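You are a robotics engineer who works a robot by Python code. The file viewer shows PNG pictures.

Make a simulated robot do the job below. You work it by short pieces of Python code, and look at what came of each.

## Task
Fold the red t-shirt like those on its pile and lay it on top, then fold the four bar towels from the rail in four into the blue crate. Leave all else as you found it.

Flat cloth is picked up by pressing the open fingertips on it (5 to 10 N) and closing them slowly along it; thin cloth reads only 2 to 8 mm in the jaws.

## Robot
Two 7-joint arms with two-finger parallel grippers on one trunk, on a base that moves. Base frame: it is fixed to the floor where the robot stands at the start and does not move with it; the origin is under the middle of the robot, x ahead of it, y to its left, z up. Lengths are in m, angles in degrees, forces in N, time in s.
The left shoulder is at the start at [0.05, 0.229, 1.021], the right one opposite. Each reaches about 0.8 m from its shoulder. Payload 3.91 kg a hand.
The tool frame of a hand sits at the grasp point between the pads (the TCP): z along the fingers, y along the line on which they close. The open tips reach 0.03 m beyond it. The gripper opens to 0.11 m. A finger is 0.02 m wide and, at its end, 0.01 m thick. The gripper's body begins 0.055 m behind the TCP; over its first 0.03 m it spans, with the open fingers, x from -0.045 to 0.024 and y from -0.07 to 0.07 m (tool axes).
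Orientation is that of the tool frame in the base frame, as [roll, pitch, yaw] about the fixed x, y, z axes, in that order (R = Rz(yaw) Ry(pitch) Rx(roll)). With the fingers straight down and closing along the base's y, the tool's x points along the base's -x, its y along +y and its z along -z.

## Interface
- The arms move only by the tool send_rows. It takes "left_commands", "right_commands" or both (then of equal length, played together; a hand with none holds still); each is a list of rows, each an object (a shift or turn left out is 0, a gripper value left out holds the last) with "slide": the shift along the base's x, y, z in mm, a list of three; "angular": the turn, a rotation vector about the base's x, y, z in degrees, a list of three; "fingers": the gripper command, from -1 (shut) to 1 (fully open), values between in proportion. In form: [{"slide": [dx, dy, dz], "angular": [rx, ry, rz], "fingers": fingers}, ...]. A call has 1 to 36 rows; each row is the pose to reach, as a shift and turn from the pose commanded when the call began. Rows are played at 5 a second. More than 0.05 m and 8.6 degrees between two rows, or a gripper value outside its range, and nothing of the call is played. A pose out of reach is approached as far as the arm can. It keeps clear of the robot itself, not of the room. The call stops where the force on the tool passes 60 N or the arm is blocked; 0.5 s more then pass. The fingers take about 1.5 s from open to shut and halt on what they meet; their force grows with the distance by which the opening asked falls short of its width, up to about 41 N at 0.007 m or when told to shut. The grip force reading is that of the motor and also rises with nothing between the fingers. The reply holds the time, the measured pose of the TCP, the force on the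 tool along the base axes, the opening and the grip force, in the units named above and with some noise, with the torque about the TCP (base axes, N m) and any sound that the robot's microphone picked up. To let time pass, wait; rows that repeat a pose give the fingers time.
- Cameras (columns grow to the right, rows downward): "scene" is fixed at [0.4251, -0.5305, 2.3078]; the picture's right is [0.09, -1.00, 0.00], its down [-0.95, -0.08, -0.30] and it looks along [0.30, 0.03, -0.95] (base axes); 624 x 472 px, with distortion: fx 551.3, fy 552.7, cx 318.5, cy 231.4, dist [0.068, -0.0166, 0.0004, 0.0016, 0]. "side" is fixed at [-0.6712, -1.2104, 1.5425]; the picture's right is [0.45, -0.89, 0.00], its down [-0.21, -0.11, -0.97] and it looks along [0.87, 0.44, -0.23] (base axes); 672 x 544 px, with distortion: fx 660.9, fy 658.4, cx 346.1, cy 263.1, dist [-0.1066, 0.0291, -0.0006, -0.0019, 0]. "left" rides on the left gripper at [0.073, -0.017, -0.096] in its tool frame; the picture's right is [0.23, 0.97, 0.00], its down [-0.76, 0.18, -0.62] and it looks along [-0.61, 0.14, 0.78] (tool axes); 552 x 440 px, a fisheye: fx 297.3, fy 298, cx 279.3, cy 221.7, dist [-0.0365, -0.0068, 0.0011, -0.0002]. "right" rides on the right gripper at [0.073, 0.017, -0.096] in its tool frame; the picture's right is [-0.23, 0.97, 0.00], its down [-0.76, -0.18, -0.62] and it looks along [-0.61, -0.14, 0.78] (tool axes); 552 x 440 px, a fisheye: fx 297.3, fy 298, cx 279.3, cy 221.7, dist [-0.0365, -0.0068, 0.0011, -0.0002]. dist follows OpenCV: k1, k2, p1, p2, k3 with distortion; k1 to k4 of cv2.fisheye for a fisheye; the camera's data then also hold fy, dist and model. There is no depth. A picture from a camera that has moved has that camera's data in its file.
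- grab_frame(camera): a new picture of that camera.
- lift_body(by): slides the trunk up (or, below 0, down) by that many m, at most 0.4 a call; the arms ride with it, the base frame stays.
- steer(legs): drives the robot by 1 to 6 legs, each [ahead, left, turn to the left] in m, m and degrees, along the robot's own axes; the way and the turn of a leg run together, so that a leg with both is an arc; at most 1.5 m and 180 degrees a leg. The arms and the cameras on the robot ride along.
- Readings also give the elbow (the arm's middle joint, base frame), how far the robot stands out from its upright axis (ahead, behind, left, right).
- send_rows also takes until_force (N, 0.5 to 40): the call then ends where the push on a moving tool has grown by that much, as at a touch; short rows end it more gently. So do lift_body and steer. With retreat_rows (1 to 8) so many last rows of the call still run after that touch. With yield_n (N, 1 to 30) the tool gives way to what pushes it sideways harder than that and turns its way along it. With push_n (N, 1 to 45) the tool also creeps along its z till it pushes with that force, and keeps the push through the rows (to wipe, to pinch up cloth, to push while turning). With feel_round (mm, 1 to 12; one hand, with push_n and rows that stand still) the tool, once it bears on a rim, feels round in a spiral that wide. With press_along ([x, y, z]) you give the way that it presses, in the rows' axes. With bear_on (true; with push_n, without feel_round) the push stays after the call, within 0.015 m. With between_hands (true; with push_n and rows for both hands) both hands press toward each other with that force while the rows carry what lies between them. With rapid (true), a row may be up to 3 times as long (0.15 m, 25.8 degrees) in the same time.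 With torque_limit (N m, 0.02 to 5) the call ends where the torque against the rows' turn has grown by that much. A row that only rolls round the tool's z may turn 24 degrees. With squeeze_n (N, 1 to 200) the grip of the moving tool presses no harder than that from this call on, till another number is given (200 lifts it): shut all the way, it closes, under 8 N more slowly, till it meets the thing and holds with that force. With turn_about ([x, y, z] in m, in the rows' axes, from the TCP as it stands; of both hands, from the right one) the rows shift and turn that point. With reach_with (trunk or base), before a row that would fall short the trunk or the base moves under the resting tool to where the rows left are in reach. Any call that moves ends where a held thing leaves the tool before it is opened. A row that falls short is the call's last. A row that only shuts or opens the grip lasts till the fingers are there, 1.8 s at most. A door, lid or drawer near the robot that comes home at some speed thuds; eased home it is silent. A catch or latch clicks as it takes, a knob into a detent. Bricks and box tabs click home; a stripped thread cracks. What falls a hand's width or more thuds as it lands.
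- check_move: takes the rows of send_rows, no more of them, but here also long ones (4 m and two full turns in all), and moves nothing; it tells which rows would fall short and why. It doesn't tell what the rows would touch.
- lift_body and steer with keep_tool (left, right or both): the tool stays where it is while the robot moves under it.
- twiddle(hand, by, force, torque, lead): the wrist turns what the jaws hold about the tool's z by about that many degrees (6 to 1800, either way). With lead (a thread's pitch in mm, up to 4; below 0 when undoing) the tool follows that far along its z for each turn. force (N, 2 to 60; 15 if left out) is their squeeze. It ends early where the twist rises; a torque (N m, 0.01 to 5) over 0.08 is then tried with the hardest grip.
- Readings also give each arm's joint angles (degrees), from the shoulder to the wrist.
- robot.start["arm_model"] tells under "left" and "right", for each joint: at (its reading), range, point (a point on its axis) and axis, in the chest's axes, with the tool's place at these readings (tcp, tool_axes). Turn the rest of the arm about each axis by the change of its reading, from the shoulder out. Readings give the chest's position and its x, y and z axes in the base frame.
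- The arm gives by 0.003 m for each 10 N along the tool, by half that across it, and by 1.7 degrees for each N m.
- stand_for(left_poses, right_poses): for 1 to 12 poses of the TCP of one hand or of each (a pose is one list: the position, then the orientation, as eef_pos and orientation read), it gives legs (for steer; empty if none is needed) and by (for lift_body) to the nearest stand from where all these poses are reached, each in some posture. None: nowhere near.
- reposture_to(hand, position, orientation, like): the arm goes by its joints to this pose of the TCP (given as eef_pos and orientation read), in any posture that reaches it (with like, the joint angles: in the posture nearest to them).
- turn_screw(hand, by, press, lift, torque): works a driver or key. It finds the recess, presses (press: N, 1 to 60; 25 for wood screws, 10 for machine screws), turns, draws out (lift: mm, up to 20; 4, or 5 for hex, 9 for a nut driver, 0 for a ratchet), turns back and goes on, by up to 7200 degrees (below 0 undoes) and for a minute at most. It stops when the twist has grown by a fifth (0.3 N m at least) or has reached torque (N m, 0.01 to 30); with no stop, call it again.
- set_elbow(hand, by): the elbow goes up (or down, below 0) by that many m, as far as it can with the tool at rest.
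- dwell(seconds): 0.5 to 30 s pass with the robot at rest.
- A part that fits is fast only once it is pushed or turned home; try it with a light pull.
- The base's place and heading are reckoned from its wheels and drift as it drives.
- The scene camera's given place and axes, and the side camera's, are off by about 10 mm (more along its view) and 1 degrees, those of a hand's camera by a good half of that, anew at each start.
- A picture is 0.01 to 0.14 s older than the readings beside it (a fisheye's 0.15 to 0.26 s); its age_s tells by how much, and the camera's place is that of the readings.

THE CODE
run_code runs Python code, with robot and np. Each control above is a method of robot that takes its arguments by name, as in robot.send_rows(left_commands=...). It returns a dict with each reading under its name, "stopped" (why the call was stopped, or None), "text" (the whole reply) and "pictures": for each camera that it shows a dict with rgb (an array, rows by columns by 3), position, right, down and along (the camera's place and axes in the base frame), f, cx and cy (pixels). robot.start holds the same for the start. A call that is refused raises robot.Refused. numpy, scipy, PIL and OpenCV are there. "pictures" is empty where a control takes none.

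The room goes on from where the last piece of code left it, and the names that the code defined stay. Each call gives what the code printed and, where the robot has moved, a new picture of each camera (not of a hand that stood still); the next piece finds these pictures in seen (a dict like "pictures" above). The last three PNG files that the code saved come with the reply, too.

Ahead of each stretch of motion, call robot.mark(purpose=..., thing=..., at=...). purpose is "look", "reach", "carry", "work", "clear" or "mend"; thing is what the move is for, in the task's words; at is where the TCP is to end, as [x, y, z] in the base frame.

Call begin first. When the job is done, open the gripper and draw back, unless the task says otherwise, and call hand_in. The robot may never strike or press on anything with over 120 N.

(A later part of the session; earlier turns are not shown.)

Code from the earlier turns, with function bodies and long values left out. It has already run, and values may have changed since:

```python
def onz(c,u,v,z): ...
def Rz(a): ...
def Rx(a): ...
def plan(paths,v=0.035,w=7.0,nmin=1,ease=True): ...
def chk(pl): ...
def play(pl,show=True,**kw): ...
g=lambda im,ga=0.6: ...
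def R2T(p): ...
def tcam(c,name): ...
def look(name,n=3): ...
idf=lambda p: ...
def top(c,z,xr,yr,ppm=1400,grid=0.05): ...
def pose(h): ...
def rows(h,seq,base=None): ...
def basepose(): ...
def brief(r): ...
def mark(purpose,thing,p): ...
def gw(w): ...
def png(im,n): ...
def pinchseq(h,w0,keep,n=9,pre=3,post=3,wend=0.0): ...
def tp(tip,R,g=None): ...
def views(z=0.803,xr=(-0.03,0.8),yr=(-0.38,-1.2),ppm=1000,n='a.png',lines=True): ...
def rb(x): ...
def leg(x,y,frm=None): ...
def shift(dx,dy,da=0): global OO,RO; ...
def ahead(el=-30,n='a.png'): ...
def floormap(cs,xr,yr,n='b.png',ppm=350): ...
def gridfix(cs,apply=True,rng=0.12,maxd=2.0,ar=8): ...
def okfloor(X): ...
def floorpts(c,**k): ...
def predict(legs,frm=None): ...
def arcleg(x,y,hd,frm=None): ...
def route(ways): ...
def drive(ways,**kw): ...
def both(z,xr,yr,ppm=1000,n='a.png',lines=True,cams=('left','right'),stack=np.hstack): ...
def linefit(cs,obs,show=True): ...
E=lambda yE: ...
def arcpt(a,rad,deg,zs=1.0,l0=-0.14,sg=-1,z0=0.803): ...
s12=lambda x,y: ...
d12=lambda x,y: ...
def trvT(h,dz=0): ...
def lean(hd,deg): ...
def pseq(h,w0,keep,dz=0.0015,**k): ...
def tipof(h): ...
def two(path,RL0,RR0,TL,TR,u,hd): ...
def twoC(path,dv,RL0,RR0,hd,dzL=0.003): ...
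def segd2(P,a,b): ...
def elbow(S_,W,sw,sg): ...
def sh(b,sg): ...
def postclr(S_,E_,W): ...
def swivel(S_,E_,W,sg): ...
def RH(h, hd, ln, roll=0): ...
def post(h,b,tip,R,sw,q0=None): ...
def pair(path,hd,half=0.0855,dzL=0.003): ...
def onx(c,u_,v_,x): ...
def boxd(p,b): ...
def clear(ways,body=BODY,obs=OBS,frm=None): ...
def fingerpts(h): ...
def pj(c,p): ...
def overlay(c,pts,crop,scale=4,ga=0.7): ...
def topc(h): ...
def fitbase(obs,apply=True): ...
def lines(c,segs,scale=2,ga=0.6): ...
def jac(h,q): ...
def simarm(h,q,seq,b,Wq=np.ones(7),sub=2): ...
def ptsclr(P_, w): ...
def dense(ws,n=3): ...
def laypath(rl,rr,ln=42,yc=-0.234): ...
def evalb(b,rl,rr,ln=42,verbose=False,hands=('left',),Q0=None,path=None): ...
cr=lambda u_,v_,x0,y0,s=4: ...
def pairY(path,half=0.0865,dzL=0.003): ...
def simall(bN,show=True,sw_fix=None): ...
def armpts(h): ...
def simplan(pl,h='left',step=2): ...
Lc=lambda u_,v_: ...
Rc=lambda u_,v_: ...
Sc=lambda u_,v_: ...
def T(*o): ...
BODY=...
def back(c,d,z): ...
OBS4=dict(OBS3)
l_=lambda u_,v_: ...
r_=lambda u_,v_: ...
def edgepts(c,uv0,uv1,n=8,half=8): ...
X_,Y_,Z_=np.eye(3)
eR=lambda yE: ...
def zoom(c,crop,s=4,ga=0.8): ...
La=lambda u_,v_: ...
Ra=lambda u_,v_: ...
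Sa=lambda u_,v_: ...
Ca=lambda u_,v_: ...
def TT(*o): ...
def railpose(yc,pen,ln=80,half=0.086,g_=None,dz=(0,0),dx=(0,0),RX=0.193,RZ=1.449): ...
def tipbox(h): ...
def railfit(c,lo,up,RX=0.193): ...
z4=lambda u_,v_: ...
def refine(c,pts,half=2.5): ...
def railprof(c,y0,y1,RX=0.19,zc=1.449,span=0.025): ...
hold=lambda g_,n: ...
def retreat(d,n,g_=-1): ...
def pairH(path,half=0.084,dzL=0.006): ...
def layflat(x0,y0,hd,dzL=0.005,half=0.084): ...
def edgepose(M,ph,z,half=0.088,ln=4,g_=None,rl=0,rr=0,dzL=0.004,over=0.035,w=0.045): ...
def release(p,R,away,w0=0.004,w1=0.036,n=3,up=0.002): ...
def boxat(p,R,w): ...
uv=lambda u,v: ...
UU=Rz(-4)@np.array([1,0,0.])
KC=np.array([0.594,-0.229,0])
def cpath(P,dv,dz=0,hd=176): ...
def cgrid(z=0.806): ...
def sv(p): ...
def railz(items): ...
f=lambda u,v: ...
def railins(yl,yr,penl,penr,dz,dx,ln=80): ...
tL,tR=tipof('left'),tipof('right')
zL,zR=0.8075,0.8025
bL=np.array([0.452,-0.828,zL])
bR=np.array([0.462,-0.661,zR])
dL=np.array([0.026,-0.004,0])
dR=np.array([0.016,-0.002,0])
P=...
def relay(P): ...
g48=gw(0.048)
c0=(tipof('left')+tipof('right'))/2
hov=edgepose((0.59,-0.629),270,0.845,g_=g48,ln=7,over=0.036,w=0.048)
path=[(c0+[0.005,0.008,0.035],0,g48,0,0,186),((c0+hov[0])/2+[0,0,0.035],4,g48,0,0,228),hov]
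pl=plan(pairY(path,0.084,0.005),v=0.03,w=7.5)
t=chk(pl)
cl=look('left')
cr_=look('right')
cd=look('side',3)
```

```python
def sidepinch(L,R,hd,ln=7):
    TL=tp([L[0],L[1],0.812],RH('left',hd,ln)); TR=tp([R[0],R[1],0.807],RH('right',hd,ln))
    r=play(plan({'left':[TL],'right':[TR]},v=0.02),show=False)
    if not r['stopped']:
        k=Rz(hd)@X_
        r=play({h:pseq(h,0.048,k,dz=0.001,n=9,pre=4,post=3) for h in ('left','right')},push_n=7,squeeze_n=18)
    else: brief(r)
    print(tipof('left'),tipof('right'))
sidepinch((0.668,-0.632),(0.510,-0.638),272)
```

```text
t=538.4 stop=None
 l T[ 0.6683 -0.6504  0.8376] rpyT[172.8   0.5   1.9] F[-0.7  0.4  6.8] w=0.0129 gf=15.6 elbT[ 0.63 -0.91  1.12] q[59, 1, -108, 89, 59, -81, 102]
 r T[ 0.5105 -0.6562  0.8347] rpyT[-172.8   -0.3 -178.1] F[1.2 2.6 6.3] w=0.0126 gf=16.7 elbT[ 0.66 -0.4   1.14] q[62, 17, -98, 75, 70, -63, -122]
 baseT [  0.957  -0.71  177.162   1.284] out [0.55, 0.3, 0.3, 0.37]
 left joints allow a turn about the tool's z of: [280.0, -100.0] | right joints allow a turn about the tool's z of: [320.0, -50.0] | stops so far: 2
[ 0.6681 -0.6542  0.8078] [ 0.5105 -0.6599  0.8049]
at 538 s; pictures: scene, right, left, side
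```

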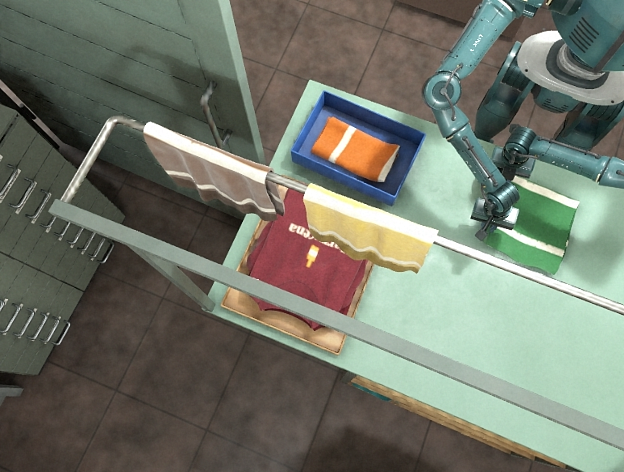

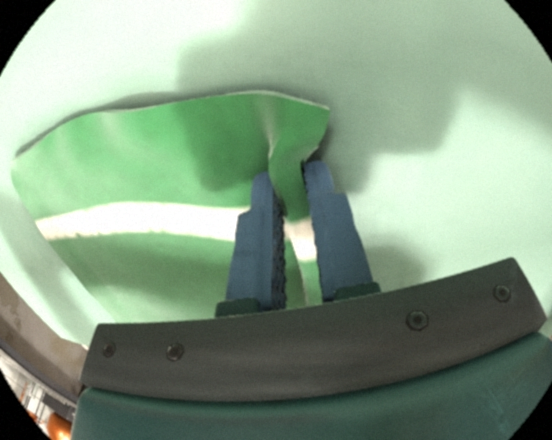

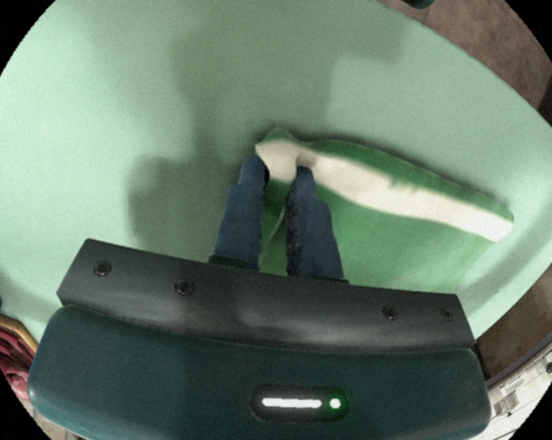

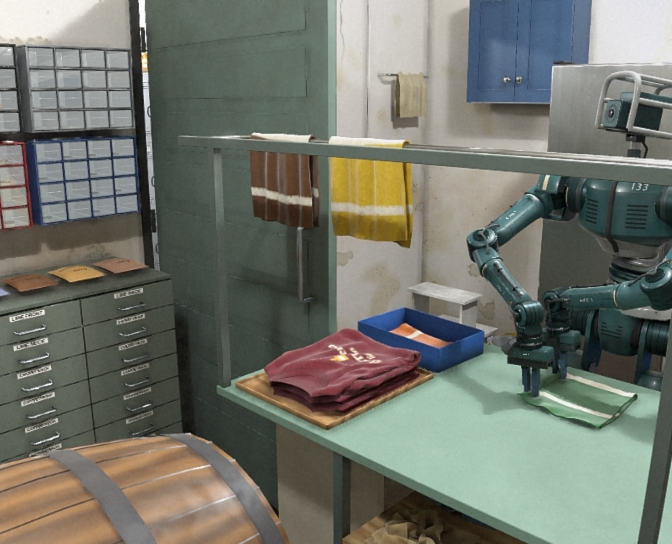

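```python
def tocrate(stand=(1.075,-0.55,166),z=1.135,go=True):
    L_,R_=tipof('left'),tipof('right'); c0=(L_+R_)/2; d=L_-R_; half=np.linalg.norm(d[:2])/2; hd0=(np.degrees(np.arctan2(d[1],d[0]))-90)%360
    b=basepose(); tgt=KC+UU*0.07
    rel=Rz(stand[2]).T@(tgt-[stand[0],stand[1],0]); ce=np.array([b[0],b[1],z])+Rz(b[2])@rel; he=(b[2]+176-stand[2])%360
    path=[(c0+[0,-0.01,0.08],7,None,hd0-1),(c0+[-0.01,0.0,0.19],9,None,hd0-14),((c0*0.55+ce*0.45)*[1,1,0]+[0,0,z-0.035],9,None,(hd0+he)/2),(ce,5,None,he)]
    pl=plan(pairH(path,half,0.004),v=0.035,w=7.0); t=chk(pl); print(c0,half,ce,he,len(pl['left']),t)
    simplan(pl,'left',4); clear([stand],BODY[:1],OBS4)
    if go and t.startswith('every'):
        r=play(pl,show=False); print(r['stopped'],r['left_gripper_width'],r['right_gripper_width'])
        if not r['stopped'] and min(r['left_gripper_width'],r['right_gripper_width'])>0.005: r=drive([stand])
        else: brief(r)
    return half
mark('carry','green bar towel',(0.66,-0.32,1.165))
half=tocrate()
cl=look('left'); cr_=look('right'); cd=look('side',3)
png(lines(cl,cgrid(0.82),2),'a.png'); png(lines(cr_,cgrid(0.817),2),'b.png'); png(zoom(cd,(340,230,520,380),6,0.8),'c.png')
```

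```text
[ 0.5893 -0.6571  0.8064] 0.07887599635187441 [ 0.4924 -0.4793  1.135 ] 187.16245228976163 19 every row is in reach
l 0 [  60.    2. -107.   92.   60.  -83.  103.] [ 0.63  -0.915  1.125] [ 0.67 -0.63  1.04] 79 [1.17  1.02  1.013 0.836 0.837 0.902]
l 4 [ 72.   6. -97. 108.  72. -95. 101.] [ 0.601 -0.933  1.187] [ 0.67 -0.64  1.16] 81 [1.17  1.019 1.012 0.843 0.844 0.915]
l 8 [  84.    4.  -87.  108.   84. -103.   82.] [ 0.587 -0.921  1.253] [ 0.65 -0.63  1.27] 84 [1.17  1.002 0.995 0.824 0.825 0.909]
l 12 [  91.   -2.  -82.   93.   86. -104.   48.] [ 0.589 -0.89   1.292] [ 0.61 -0.59  1.33] 85 [1.17  0.977 0.97  0.77  0.77  0.86 ]
l 16 [  94.   -8.  -81.   73.   85. -101.    9.] [ 0.596 -0.858  1.307] [ 0.55 -0.57  1.36] 85 [1.17  0.954 0.947 0.706 0.698 0.79 ]
l 18 [ 94. -11. -81.  64.  85. -99.  -5.] [ 0.601 -0.841  1.309] [ 0.52 -0.56  1.36] 85 [1.17  0.943 0.936 0.68  0.671 0.761]
(1.075, -0.55, 166) [ -0.09  -0.18 -11.16] {'legF': (0.139, 0), 'ped': (0.017, 0), 'handle': (0.073, 0)}
None 0.0051 0.0045
t=542.7 stop=None
 l T[ 0.5046 -0.5584  1.1653] rpyT[175.1  -0.3 -82.6] F[ 0.3  1.4 -0.5] w=0.0051 gf=15.9 elbT[ 0.6  -0.84  1.32] q[96, -11, -84, 64, 88, -97, -5]
 r T[ 0.4855 -0.4003  1.1612] rpyT[-175.1    0.3   97. ] F[-0.2 -1.3 -0.7] w=0.0045 gf=15.9 elbT[ 0.74 -0.22  1.29] q[89, 56, -77, 98, 89, -98, -57]
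 baseT [  0.956  -0.71  177.162   1.285] out [0.54, 0.3, 0.3, 0.54]
 left joints allow a turn about the tool's z of: [160.0, -170.0] | right joints allow a turn about the tool's z of: [230.0, -110.0] | stops so far: 2
at 544 s; pictures: scene, right, left, side, a.png, b.png, c.png
```

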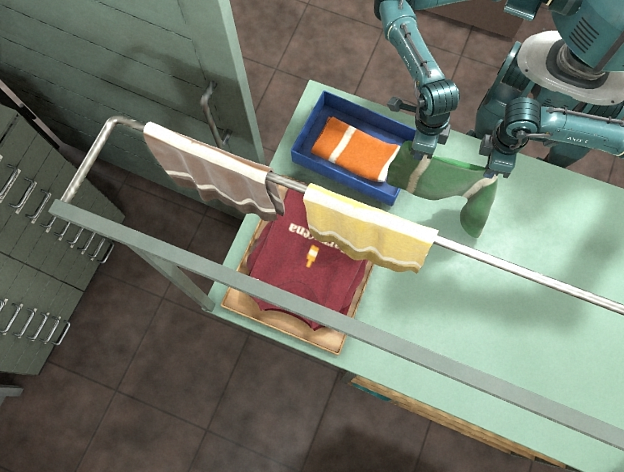

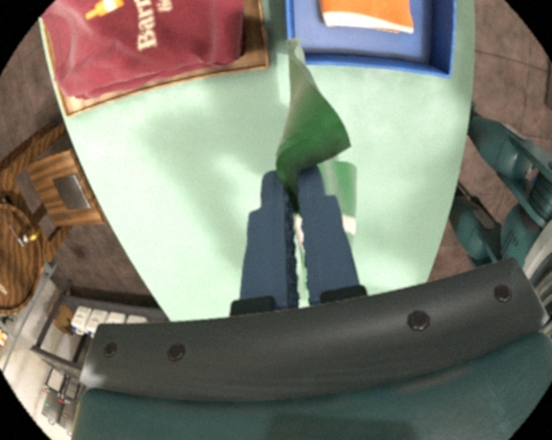

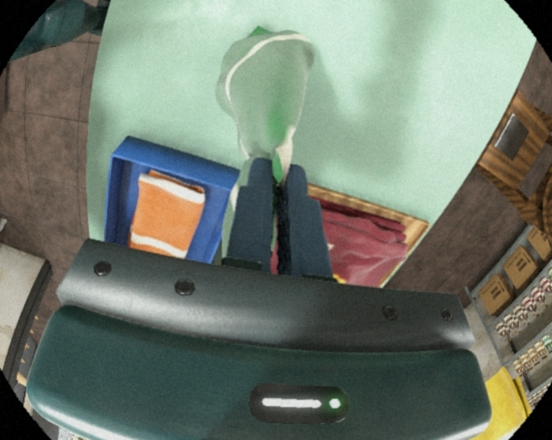

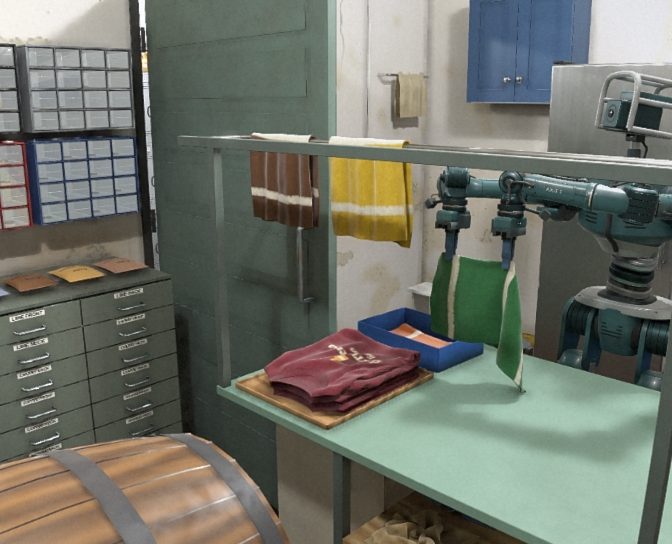

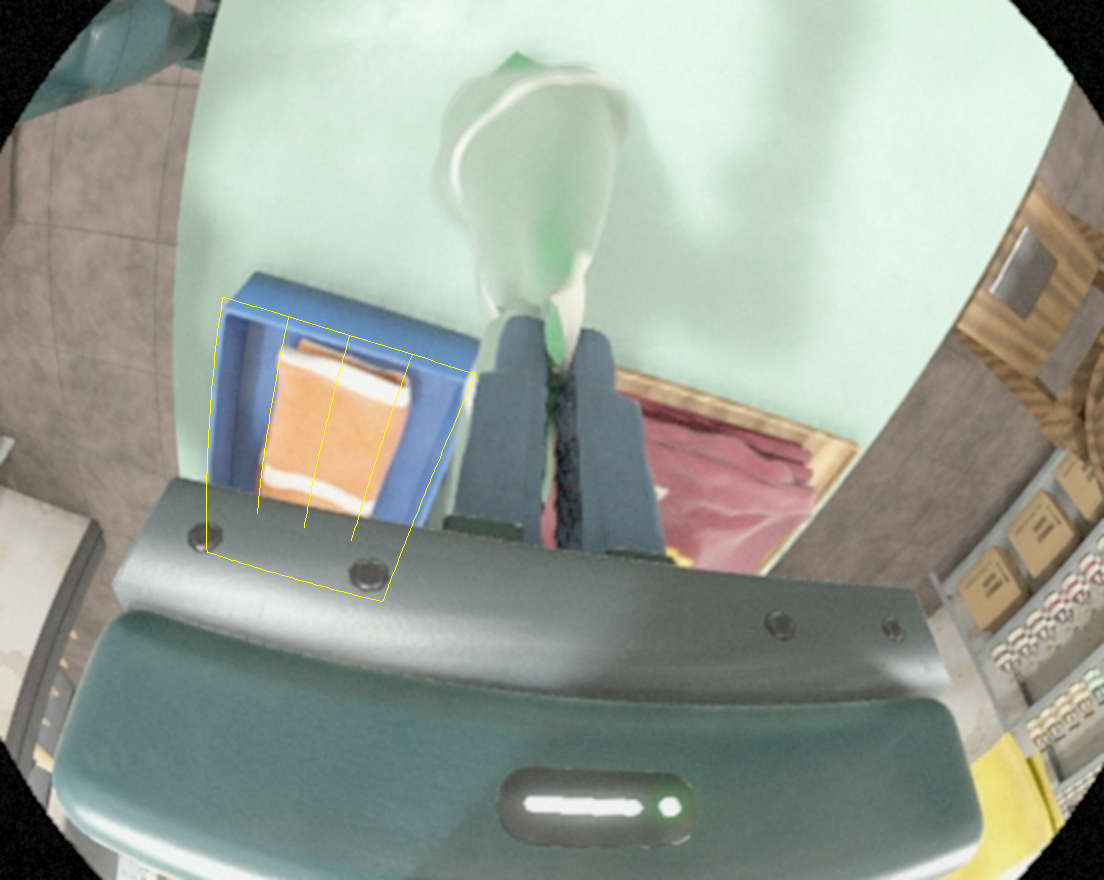

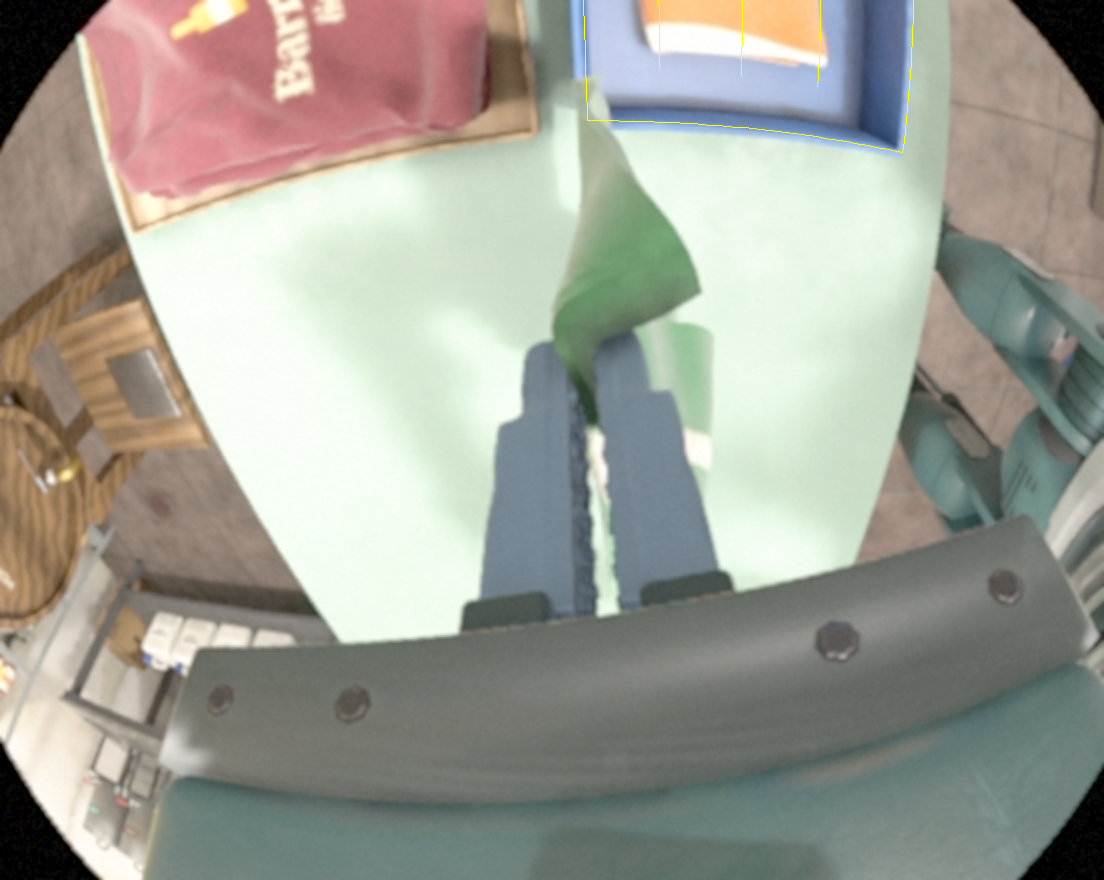

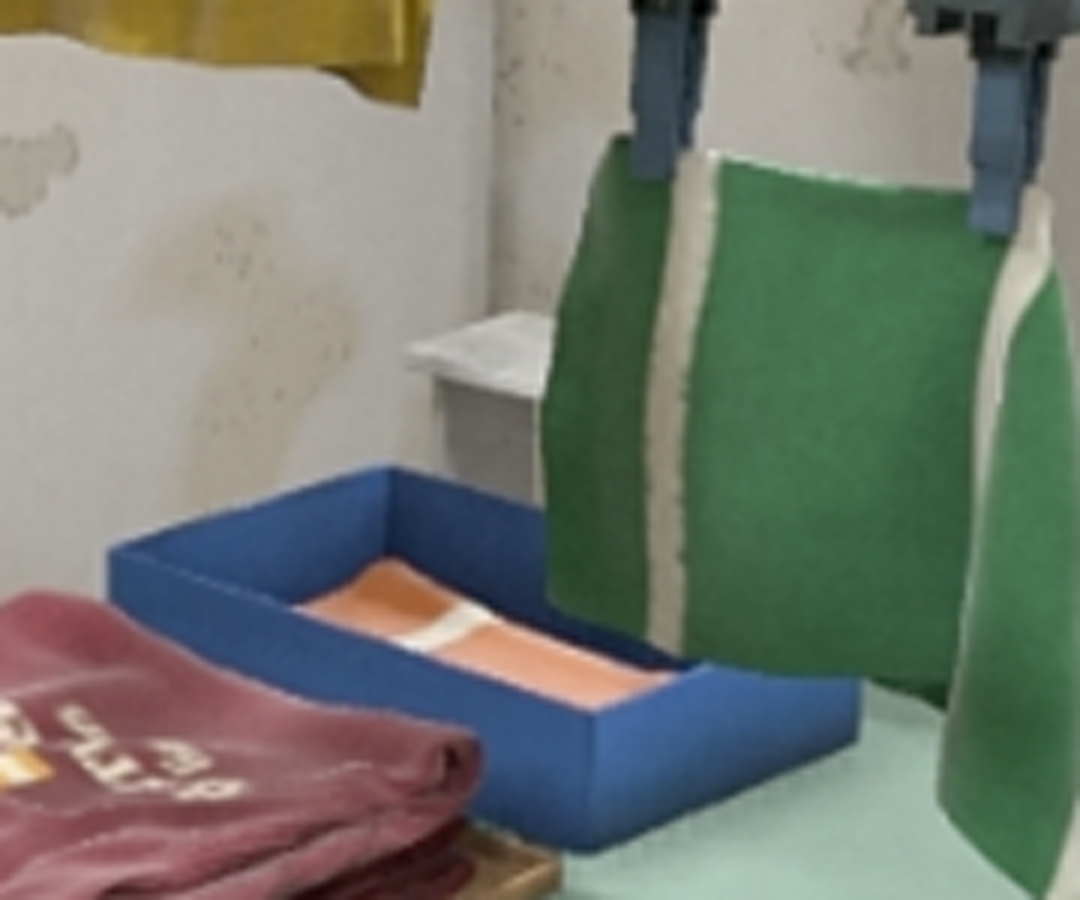

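```python
path=[((0.475,-0.66,1.165),6,None,184),((0.45,-0.875,1.155),6,None,180),((0.45,-0.86,1.10),6,None,180),((0.46,-0.775,1.04),7,None,180),((0.495,-0.705,0.98),9,None,180)]
pl=plan(pairH(path,0.0795,0.004),v=0.03,w=5); t=chk(pl); print(len(pl['left']),t)
mark('mend','green bar towel, spread flat again',(0.635,-0.715,0.855))
if t.startswith('every'): r=play(pl)
cd=look('side',3); png(zoom(cd,(470,290,672,470),5,0.8),'a.png')
```

```text
25 every row is in reach
t=549.3 stop=None
 l T[ 0.5002 -0.7843  1.0133] rpyT[171.   -0.3 -90.1] F[ 0.1  1.9 -0.1] w=0.0051 gf=15.5 elbT[ 0.62 -1.07  1.23] q[78, 32, -91, 105, 69, -84, -13]
 r T[ 0.4999 -0.6259  1.0093] rpyT[-171.2    0.1   90.4] F[ 0.3 -1.4 -0.5] w=0.0045 gf=15.9 elbT[ 0.64 -0.35  1.24] q[80, 26, -94, 100, 72, -80, -17]
 baseT [  0.956  -0.71  177.168   1.285] out [0.51, 0.3, 0.43, 0.4]
 left joints allow a turn about the tool's z of: [160.0, -210.0] | right joints allow a turn about the tool's z of: [210.0, -150.0] | stops so far: 2
at 550 s; pictures: scene, right, left, side, a.png
```

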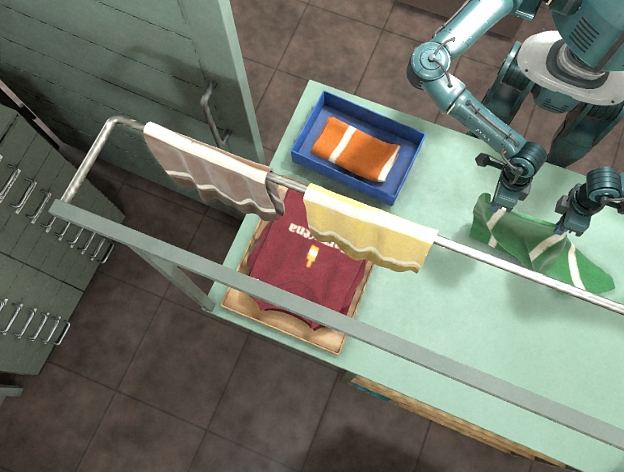

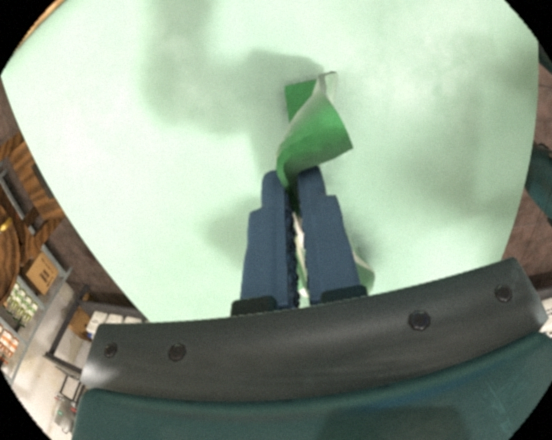

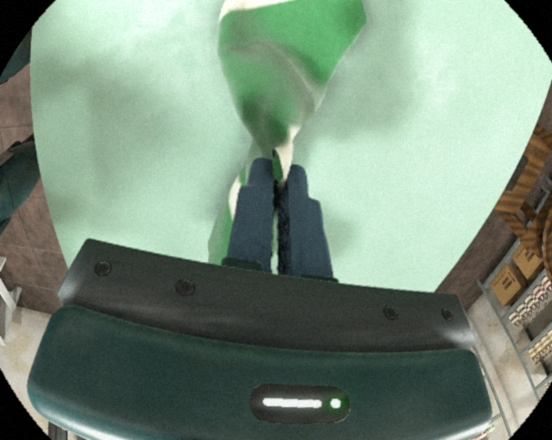

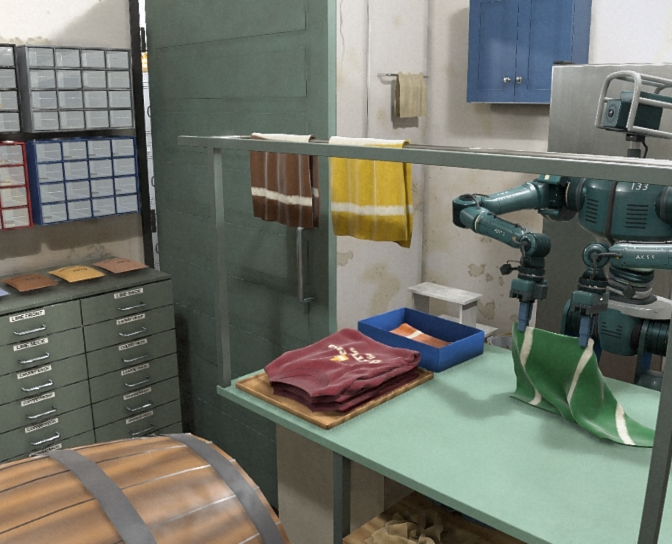

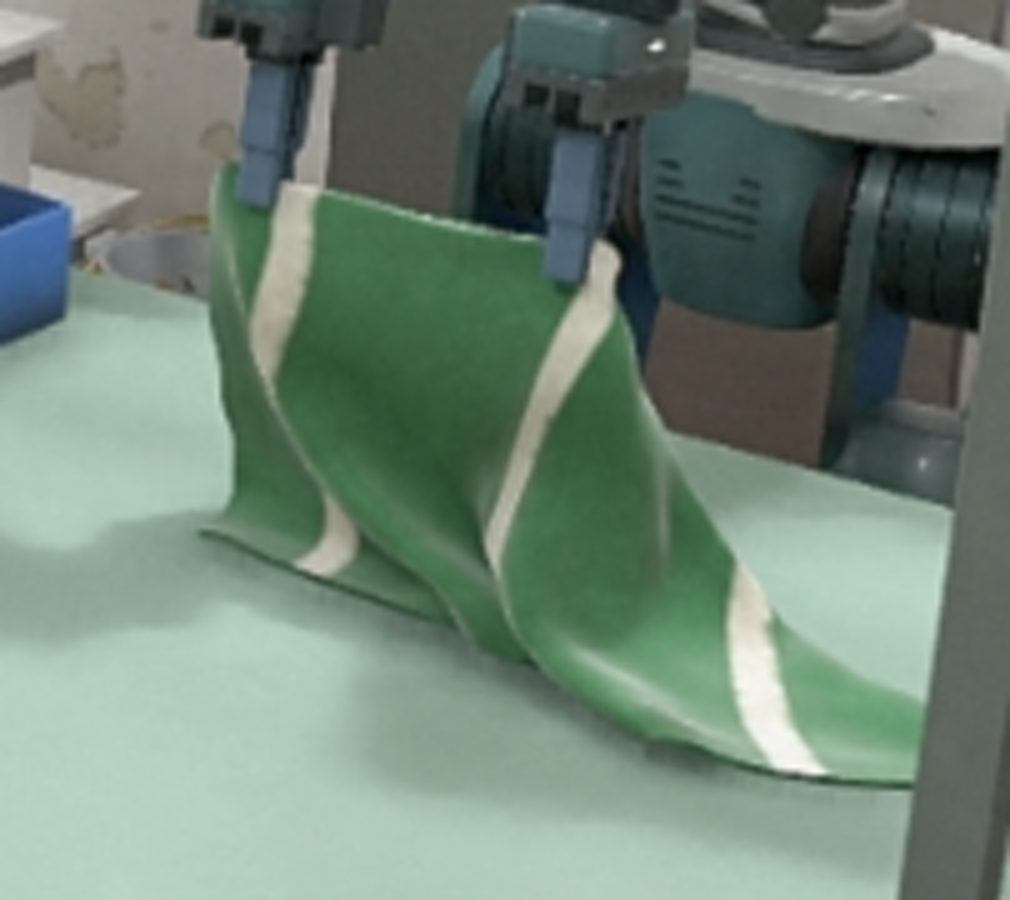

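```python
path=[((0.565,-0.665,0.91),12,None,180),((0.63,-0.645,0.845),14,None,180),((0.665,-0.635,0.822),14,None,180)]
pl=plan(pairH(path,0.0795,0.004),v=0.024,w=5); t=chk(pl); print(len(pl['left']),t)
r=play(pl,show=False)
pl={}
for h in ('left','right'):
    pl[h]=release(*pose(h),X_,w0=0.005,w1=0.044,n=4); p,R,g_=pl[h][-1]; pl[h]+=[(p+[0.002,0,0.012],R,g_),(p+[0.003,0,0.035],R,g_)]
mark('clear','green bar towel',pl['left'][-1][0]); r=play(pl,squeeze_n=200)
cl=look('left'); cr_=look('right'); cd=look('side',3); cs=look('scene',3)
png(g(top(cs,0.803,(0.35,0.78),(-0.42,-1.05),1600),.8),'a.png')
png(np.vstack([g(top(c,z,(0.38,0.75),(-0.42,-1.05),1400),.7) for c,z in ((cr_,0.803),(cl,0.807))]),'b.png')
```

```text
12 every row is in reach
t=554.5 stop=None
 l T[ 0.694 -0.715  0.894] rpyT[166.2   0.3 -90.3] F[ 0.1 -0.3 -0.2] w=0.0441 gf=0.0 elbT[ 0.64 -1.    1.12] q[58, 17, -107, 120, 37, -90, 23]
 r T[ 0.6939 -0.5555  0.8896] rpyT[-165.9   -0.4   89.8] F[-0.2  0.5 -0.9] w=0.0444 gf=0.1 elbT[ 0.72 -0.27  1.16] q[61, 43, -113, 132, 30, -78, 10]
 baseT [  0.956  -0.71  177.162   1.283] out [0.37, 0.3, 0.36, 0.5]
 left joints allow a turn about the tool's z of: [240.0, -190.0] | right joints allow a turn about the tool's z of: [240.0, -210.0] | stops so far: 2
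at 555 s; pictures: scene, right, left, side, a.png, b.png
```

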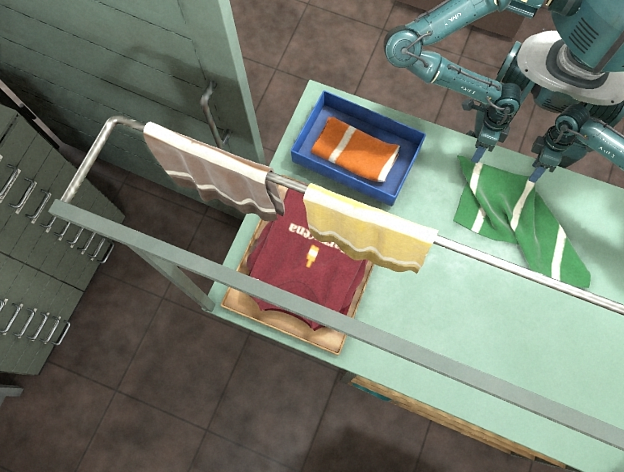

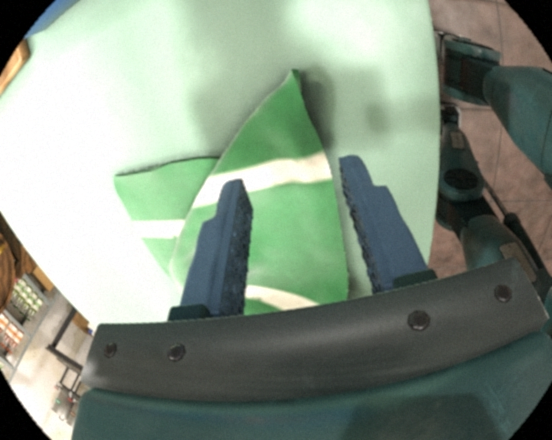

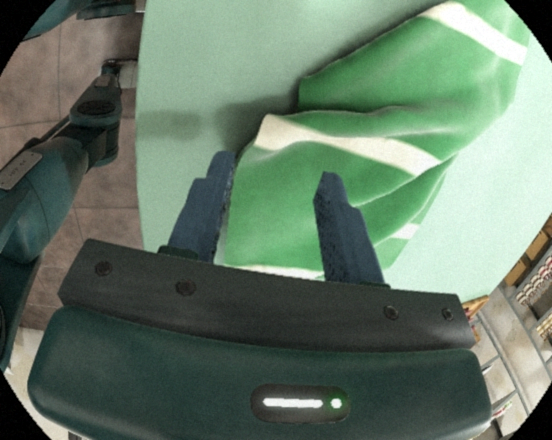

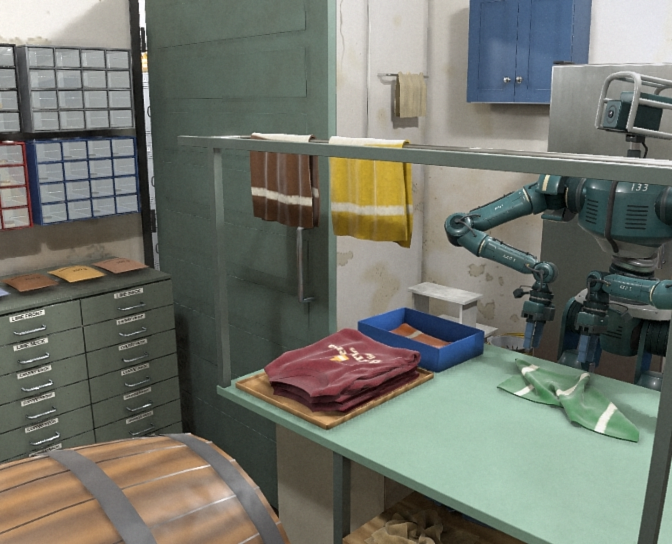

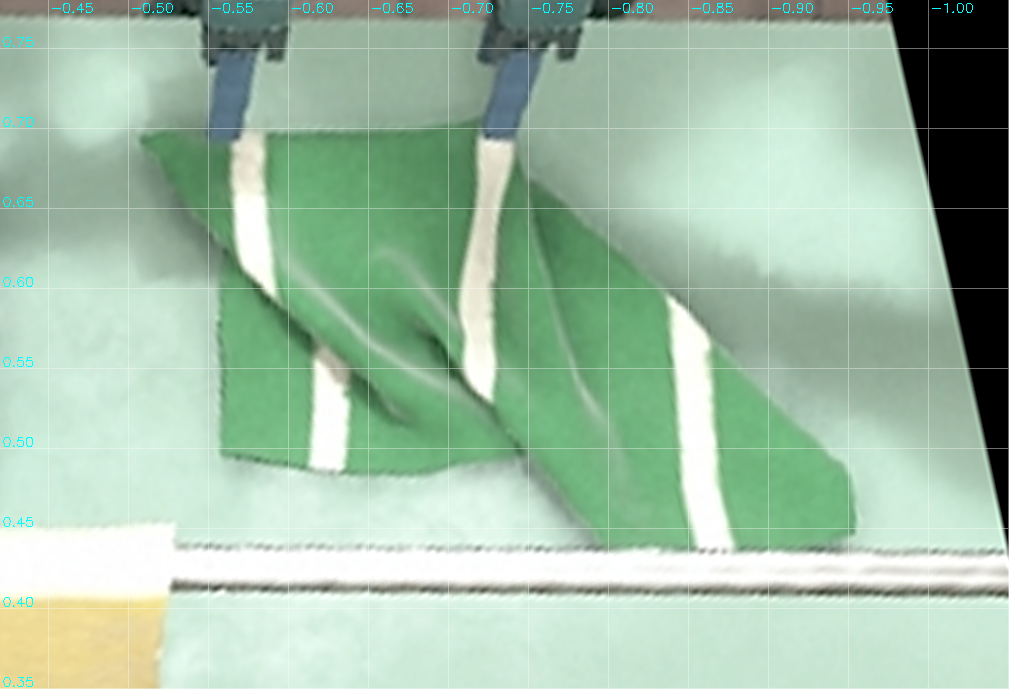

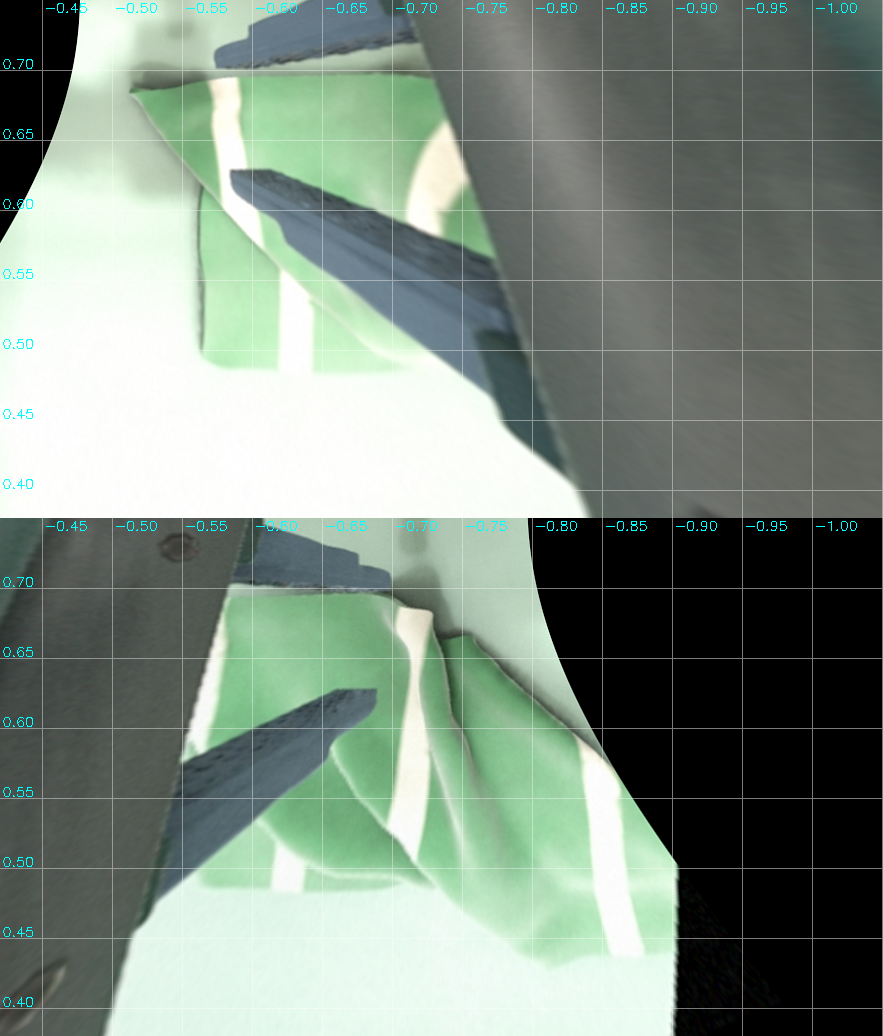

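```python
g40=gw(0.04)
pl=plan({'left':[tp((0.70,-0.62,0.875),RH('left',218,9),g40),tp((0.680,-0.528,0.85),RH('left',256,4),g40)],'right':[tp((0.58,-0.51,0.875),RH('right',224,9),g40),tp((0.523,-0.565,0.842),RH('right',269,5),g40)]},v=0.03,w=7.5)
t=chk(pl); print(len(pl['left']),t); print(min(np.linalg.norm(a[0]-b_[0]) for a,b_ in zip(pl['left'],pl['right'])))
mark('mend','green bar towel, corners of one end',pl['left'][-1][0])
if t.startswith('every'): r=play(pl)
cl=look('left'); cr_=look('right'); cd=look('side',3)
TL=tp((0.680,-0.528,0.808),RH('left',256,4)); TR=tp((0.523,-0.565,0.803),RH('right',269,5))
png(lines(cl,boxat(*TL[:2],0.04),3,0.9)[100:900,300:1400],'a.png'); png(lines(cr_,boxat(*TR[:2],0.04),3,0.9)[100:900,300:1400],'b.png'); png(zoom(cd,(485,335,650,450),7,0.8),'c.png')
```

```text
14 every row is in reach
0.15643174671323484
t=557.8 stop=None
 l T[ 0.6809 -0.5257  0.8792] rpyT[175.7  -0.3 -14. ] F[ 0.  -0.1  0. ] w=0.0399 gf=0.0 elbT[ 0.71 -0.81  1.07] q[41, -18, -84, 71, 38, -97, 73]
 r T[ 0.5231 -0.5621  0.8718] rpyT[-174.9    0.3  178.8] F[ 0.4  0.4 -0.7] w=0.0402 gf=0.0 elbT[ 0.65 -0.33  1.23] q[80, 29, -118, 90, 82, -53, -117]
 baseT [  0.956  -0.71  177.162   1.284] out [0.54, 0.3, 0.3, 0.44]
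 left joints allow a turn about the tool's z of: [260.0, -50.0] | right joints allow a turn about the tool's z of: [290.0, -50.0] | stops so far: 2
at 558 s; pictures: scene, right, left, side, a.png, b.png, c.png
```

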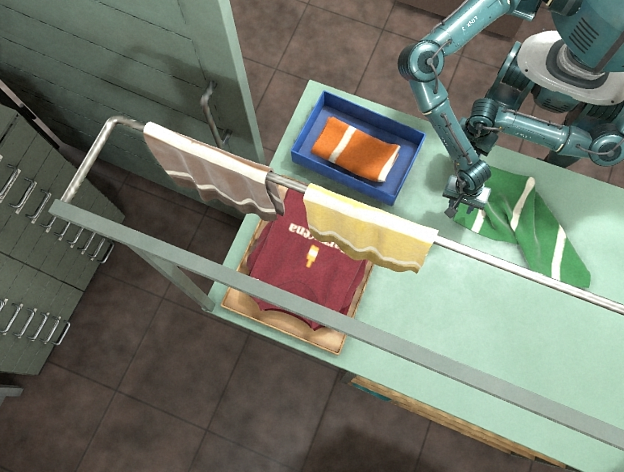

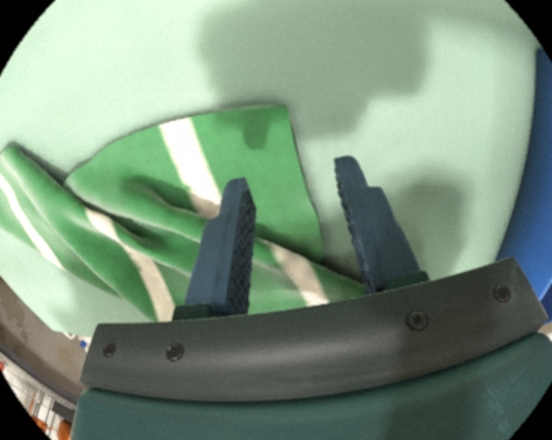

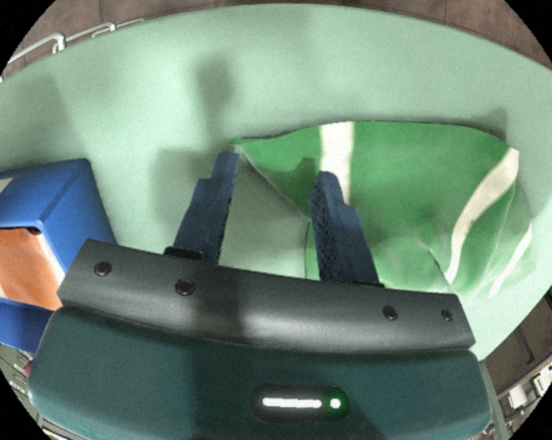

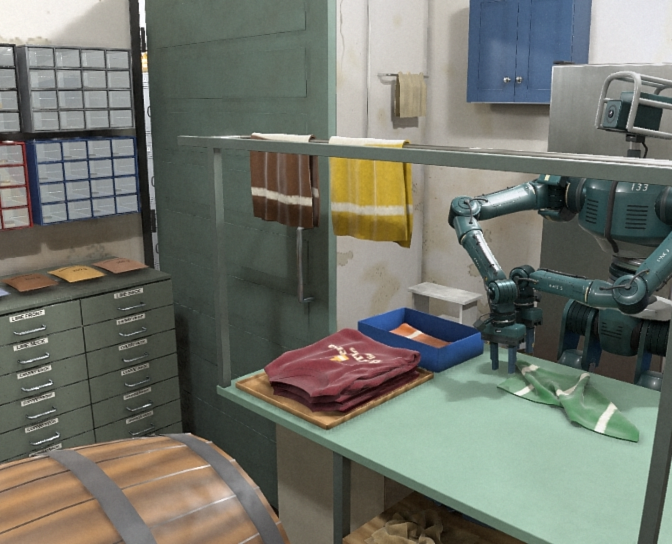

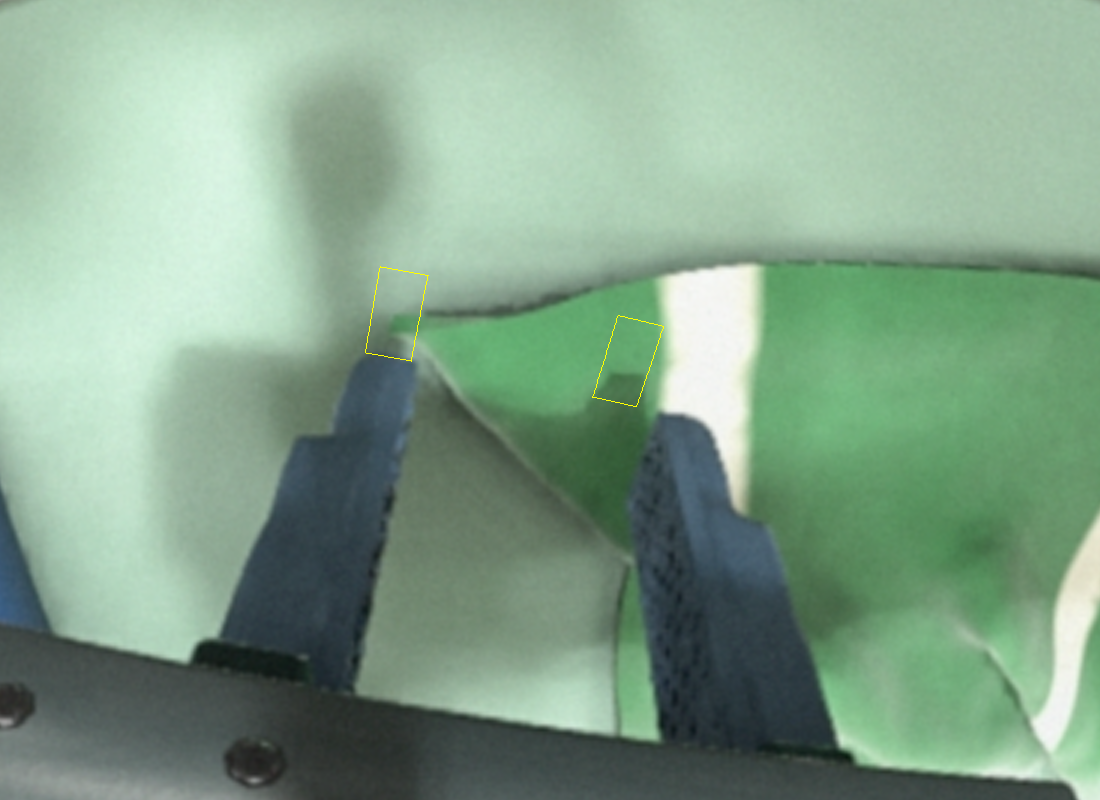

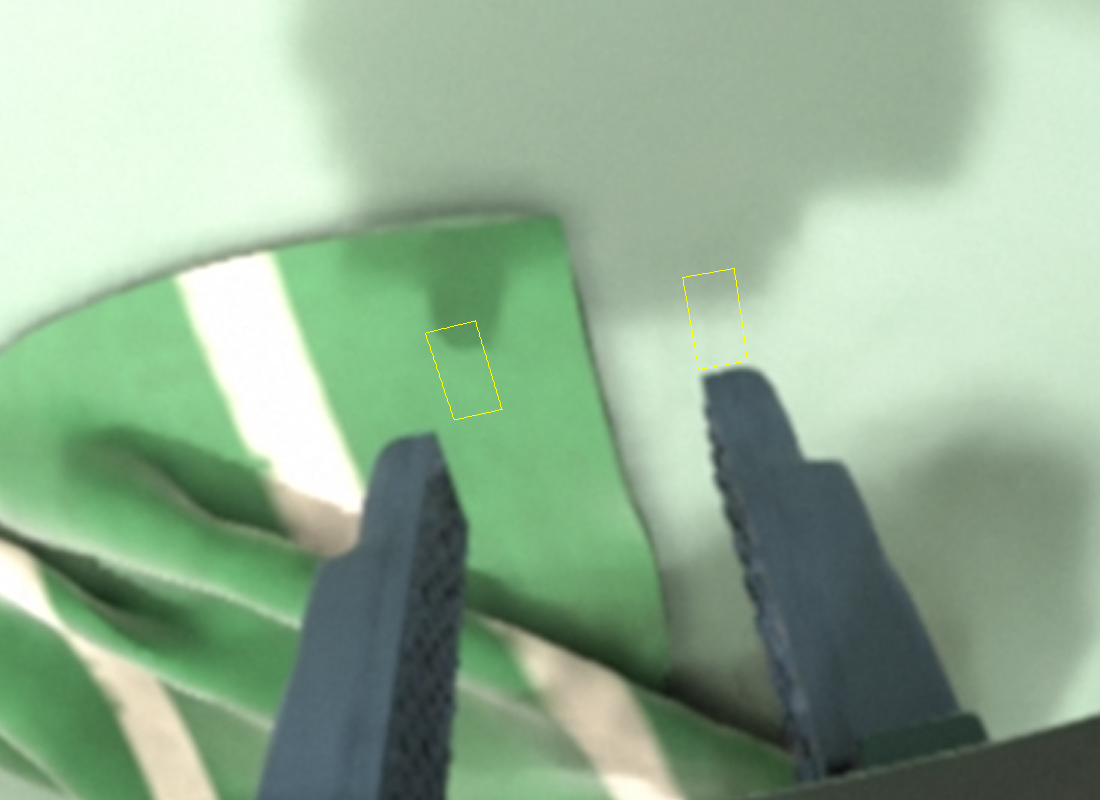

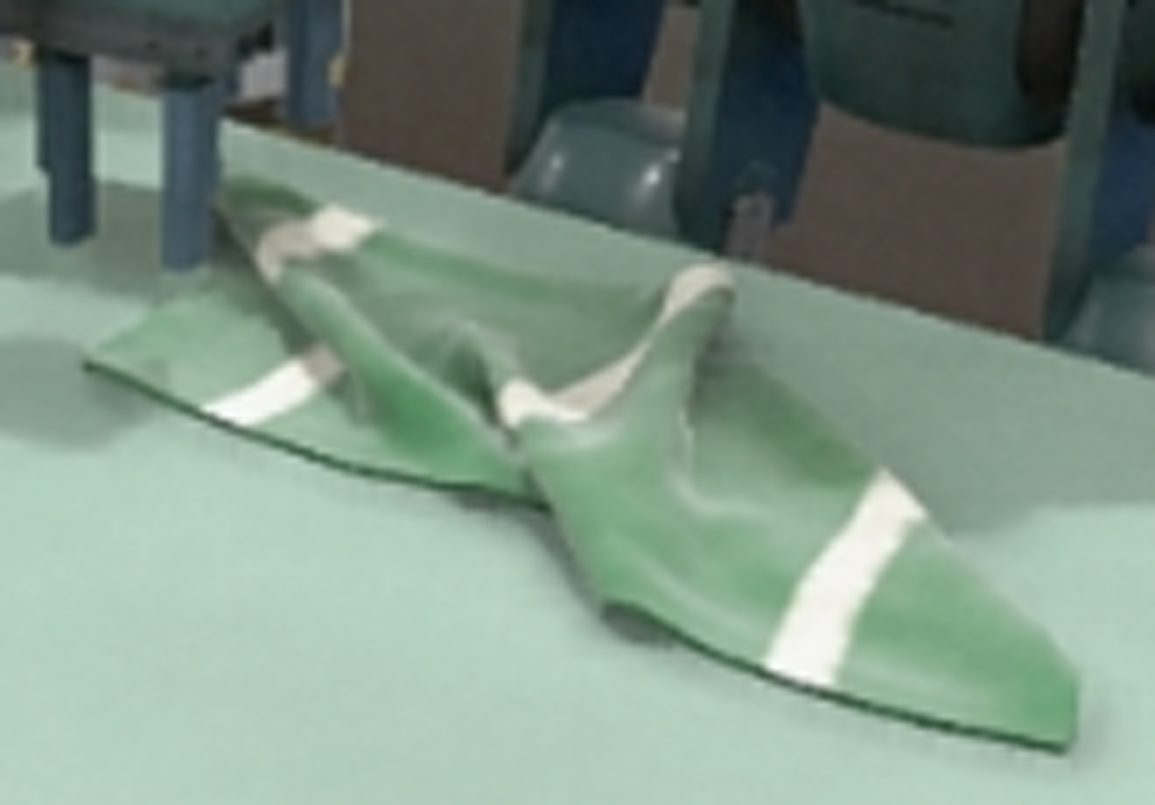

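```python
print(TT((cl,232,141),(cs,*pj(cs,np.array([0.693,-0.508,0.803])))))
uL=Rz(256)@X_; uR=Rz(269)@X_
TL=tp(np.array([0.679,-0.528,0.812])-uL*0.010,RH('left',256,4),gw(0.056)); TR=tp((0.522,-0.571,0.806),RH('right',269,5),g40)
r=play(plan({'left':[TL],'right':[TR]},v=0.012,nmin=5),show=False)
cl=look('left',2); cr_=look('right',2)
png(np.hstack([zoom(cl,(130,40,400,280),3,.9),zoom(cr_,(180,40,450,280),3,.9)]),'a.png'); brief(r)
```

```text
(array([ 0.687, -0.506,  0.814]), array([0.0012, 0.0012]))
t=559.2 stop=None
 l T[ 0.681  -0.5165  0.8463] rpyT[176.2   0.  -13.9] F[ 0.2 -0.1  0.2] w=0.0561 gf=0.0 elbT[ 0.72 -0.8   1.06] q[39, -20, -85, 63, 36, -91, 71]
 r T[ 0.5223 -0.5687  0.8362] rpyT[-175.1   -0.3  178.8] F[-0.3  0.6 -0.3] w=0.0402 gf=0.1 elbT[ 0.65 -0.35  1.2 ] q[76, 26, -119, 85, 80, -50, -117]
 baseT [  0.956  -0.71  177.162   1.284] out [0.54, 0.3, 0.3, 0.42]
 left hand out of reach, approached as far as the arm can: row 5 (row 5: the arm would meet the robot's body; short by 0.004 m and 0.0 degrees) | left joints allow a turn about the tool's z of: [0.0, -10.0] | right joints allow a turn about the tool's z of: [300.0, -50.0] | stops so far: 2
at 559 s; pictures: scene, right, left, side, a.png
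```

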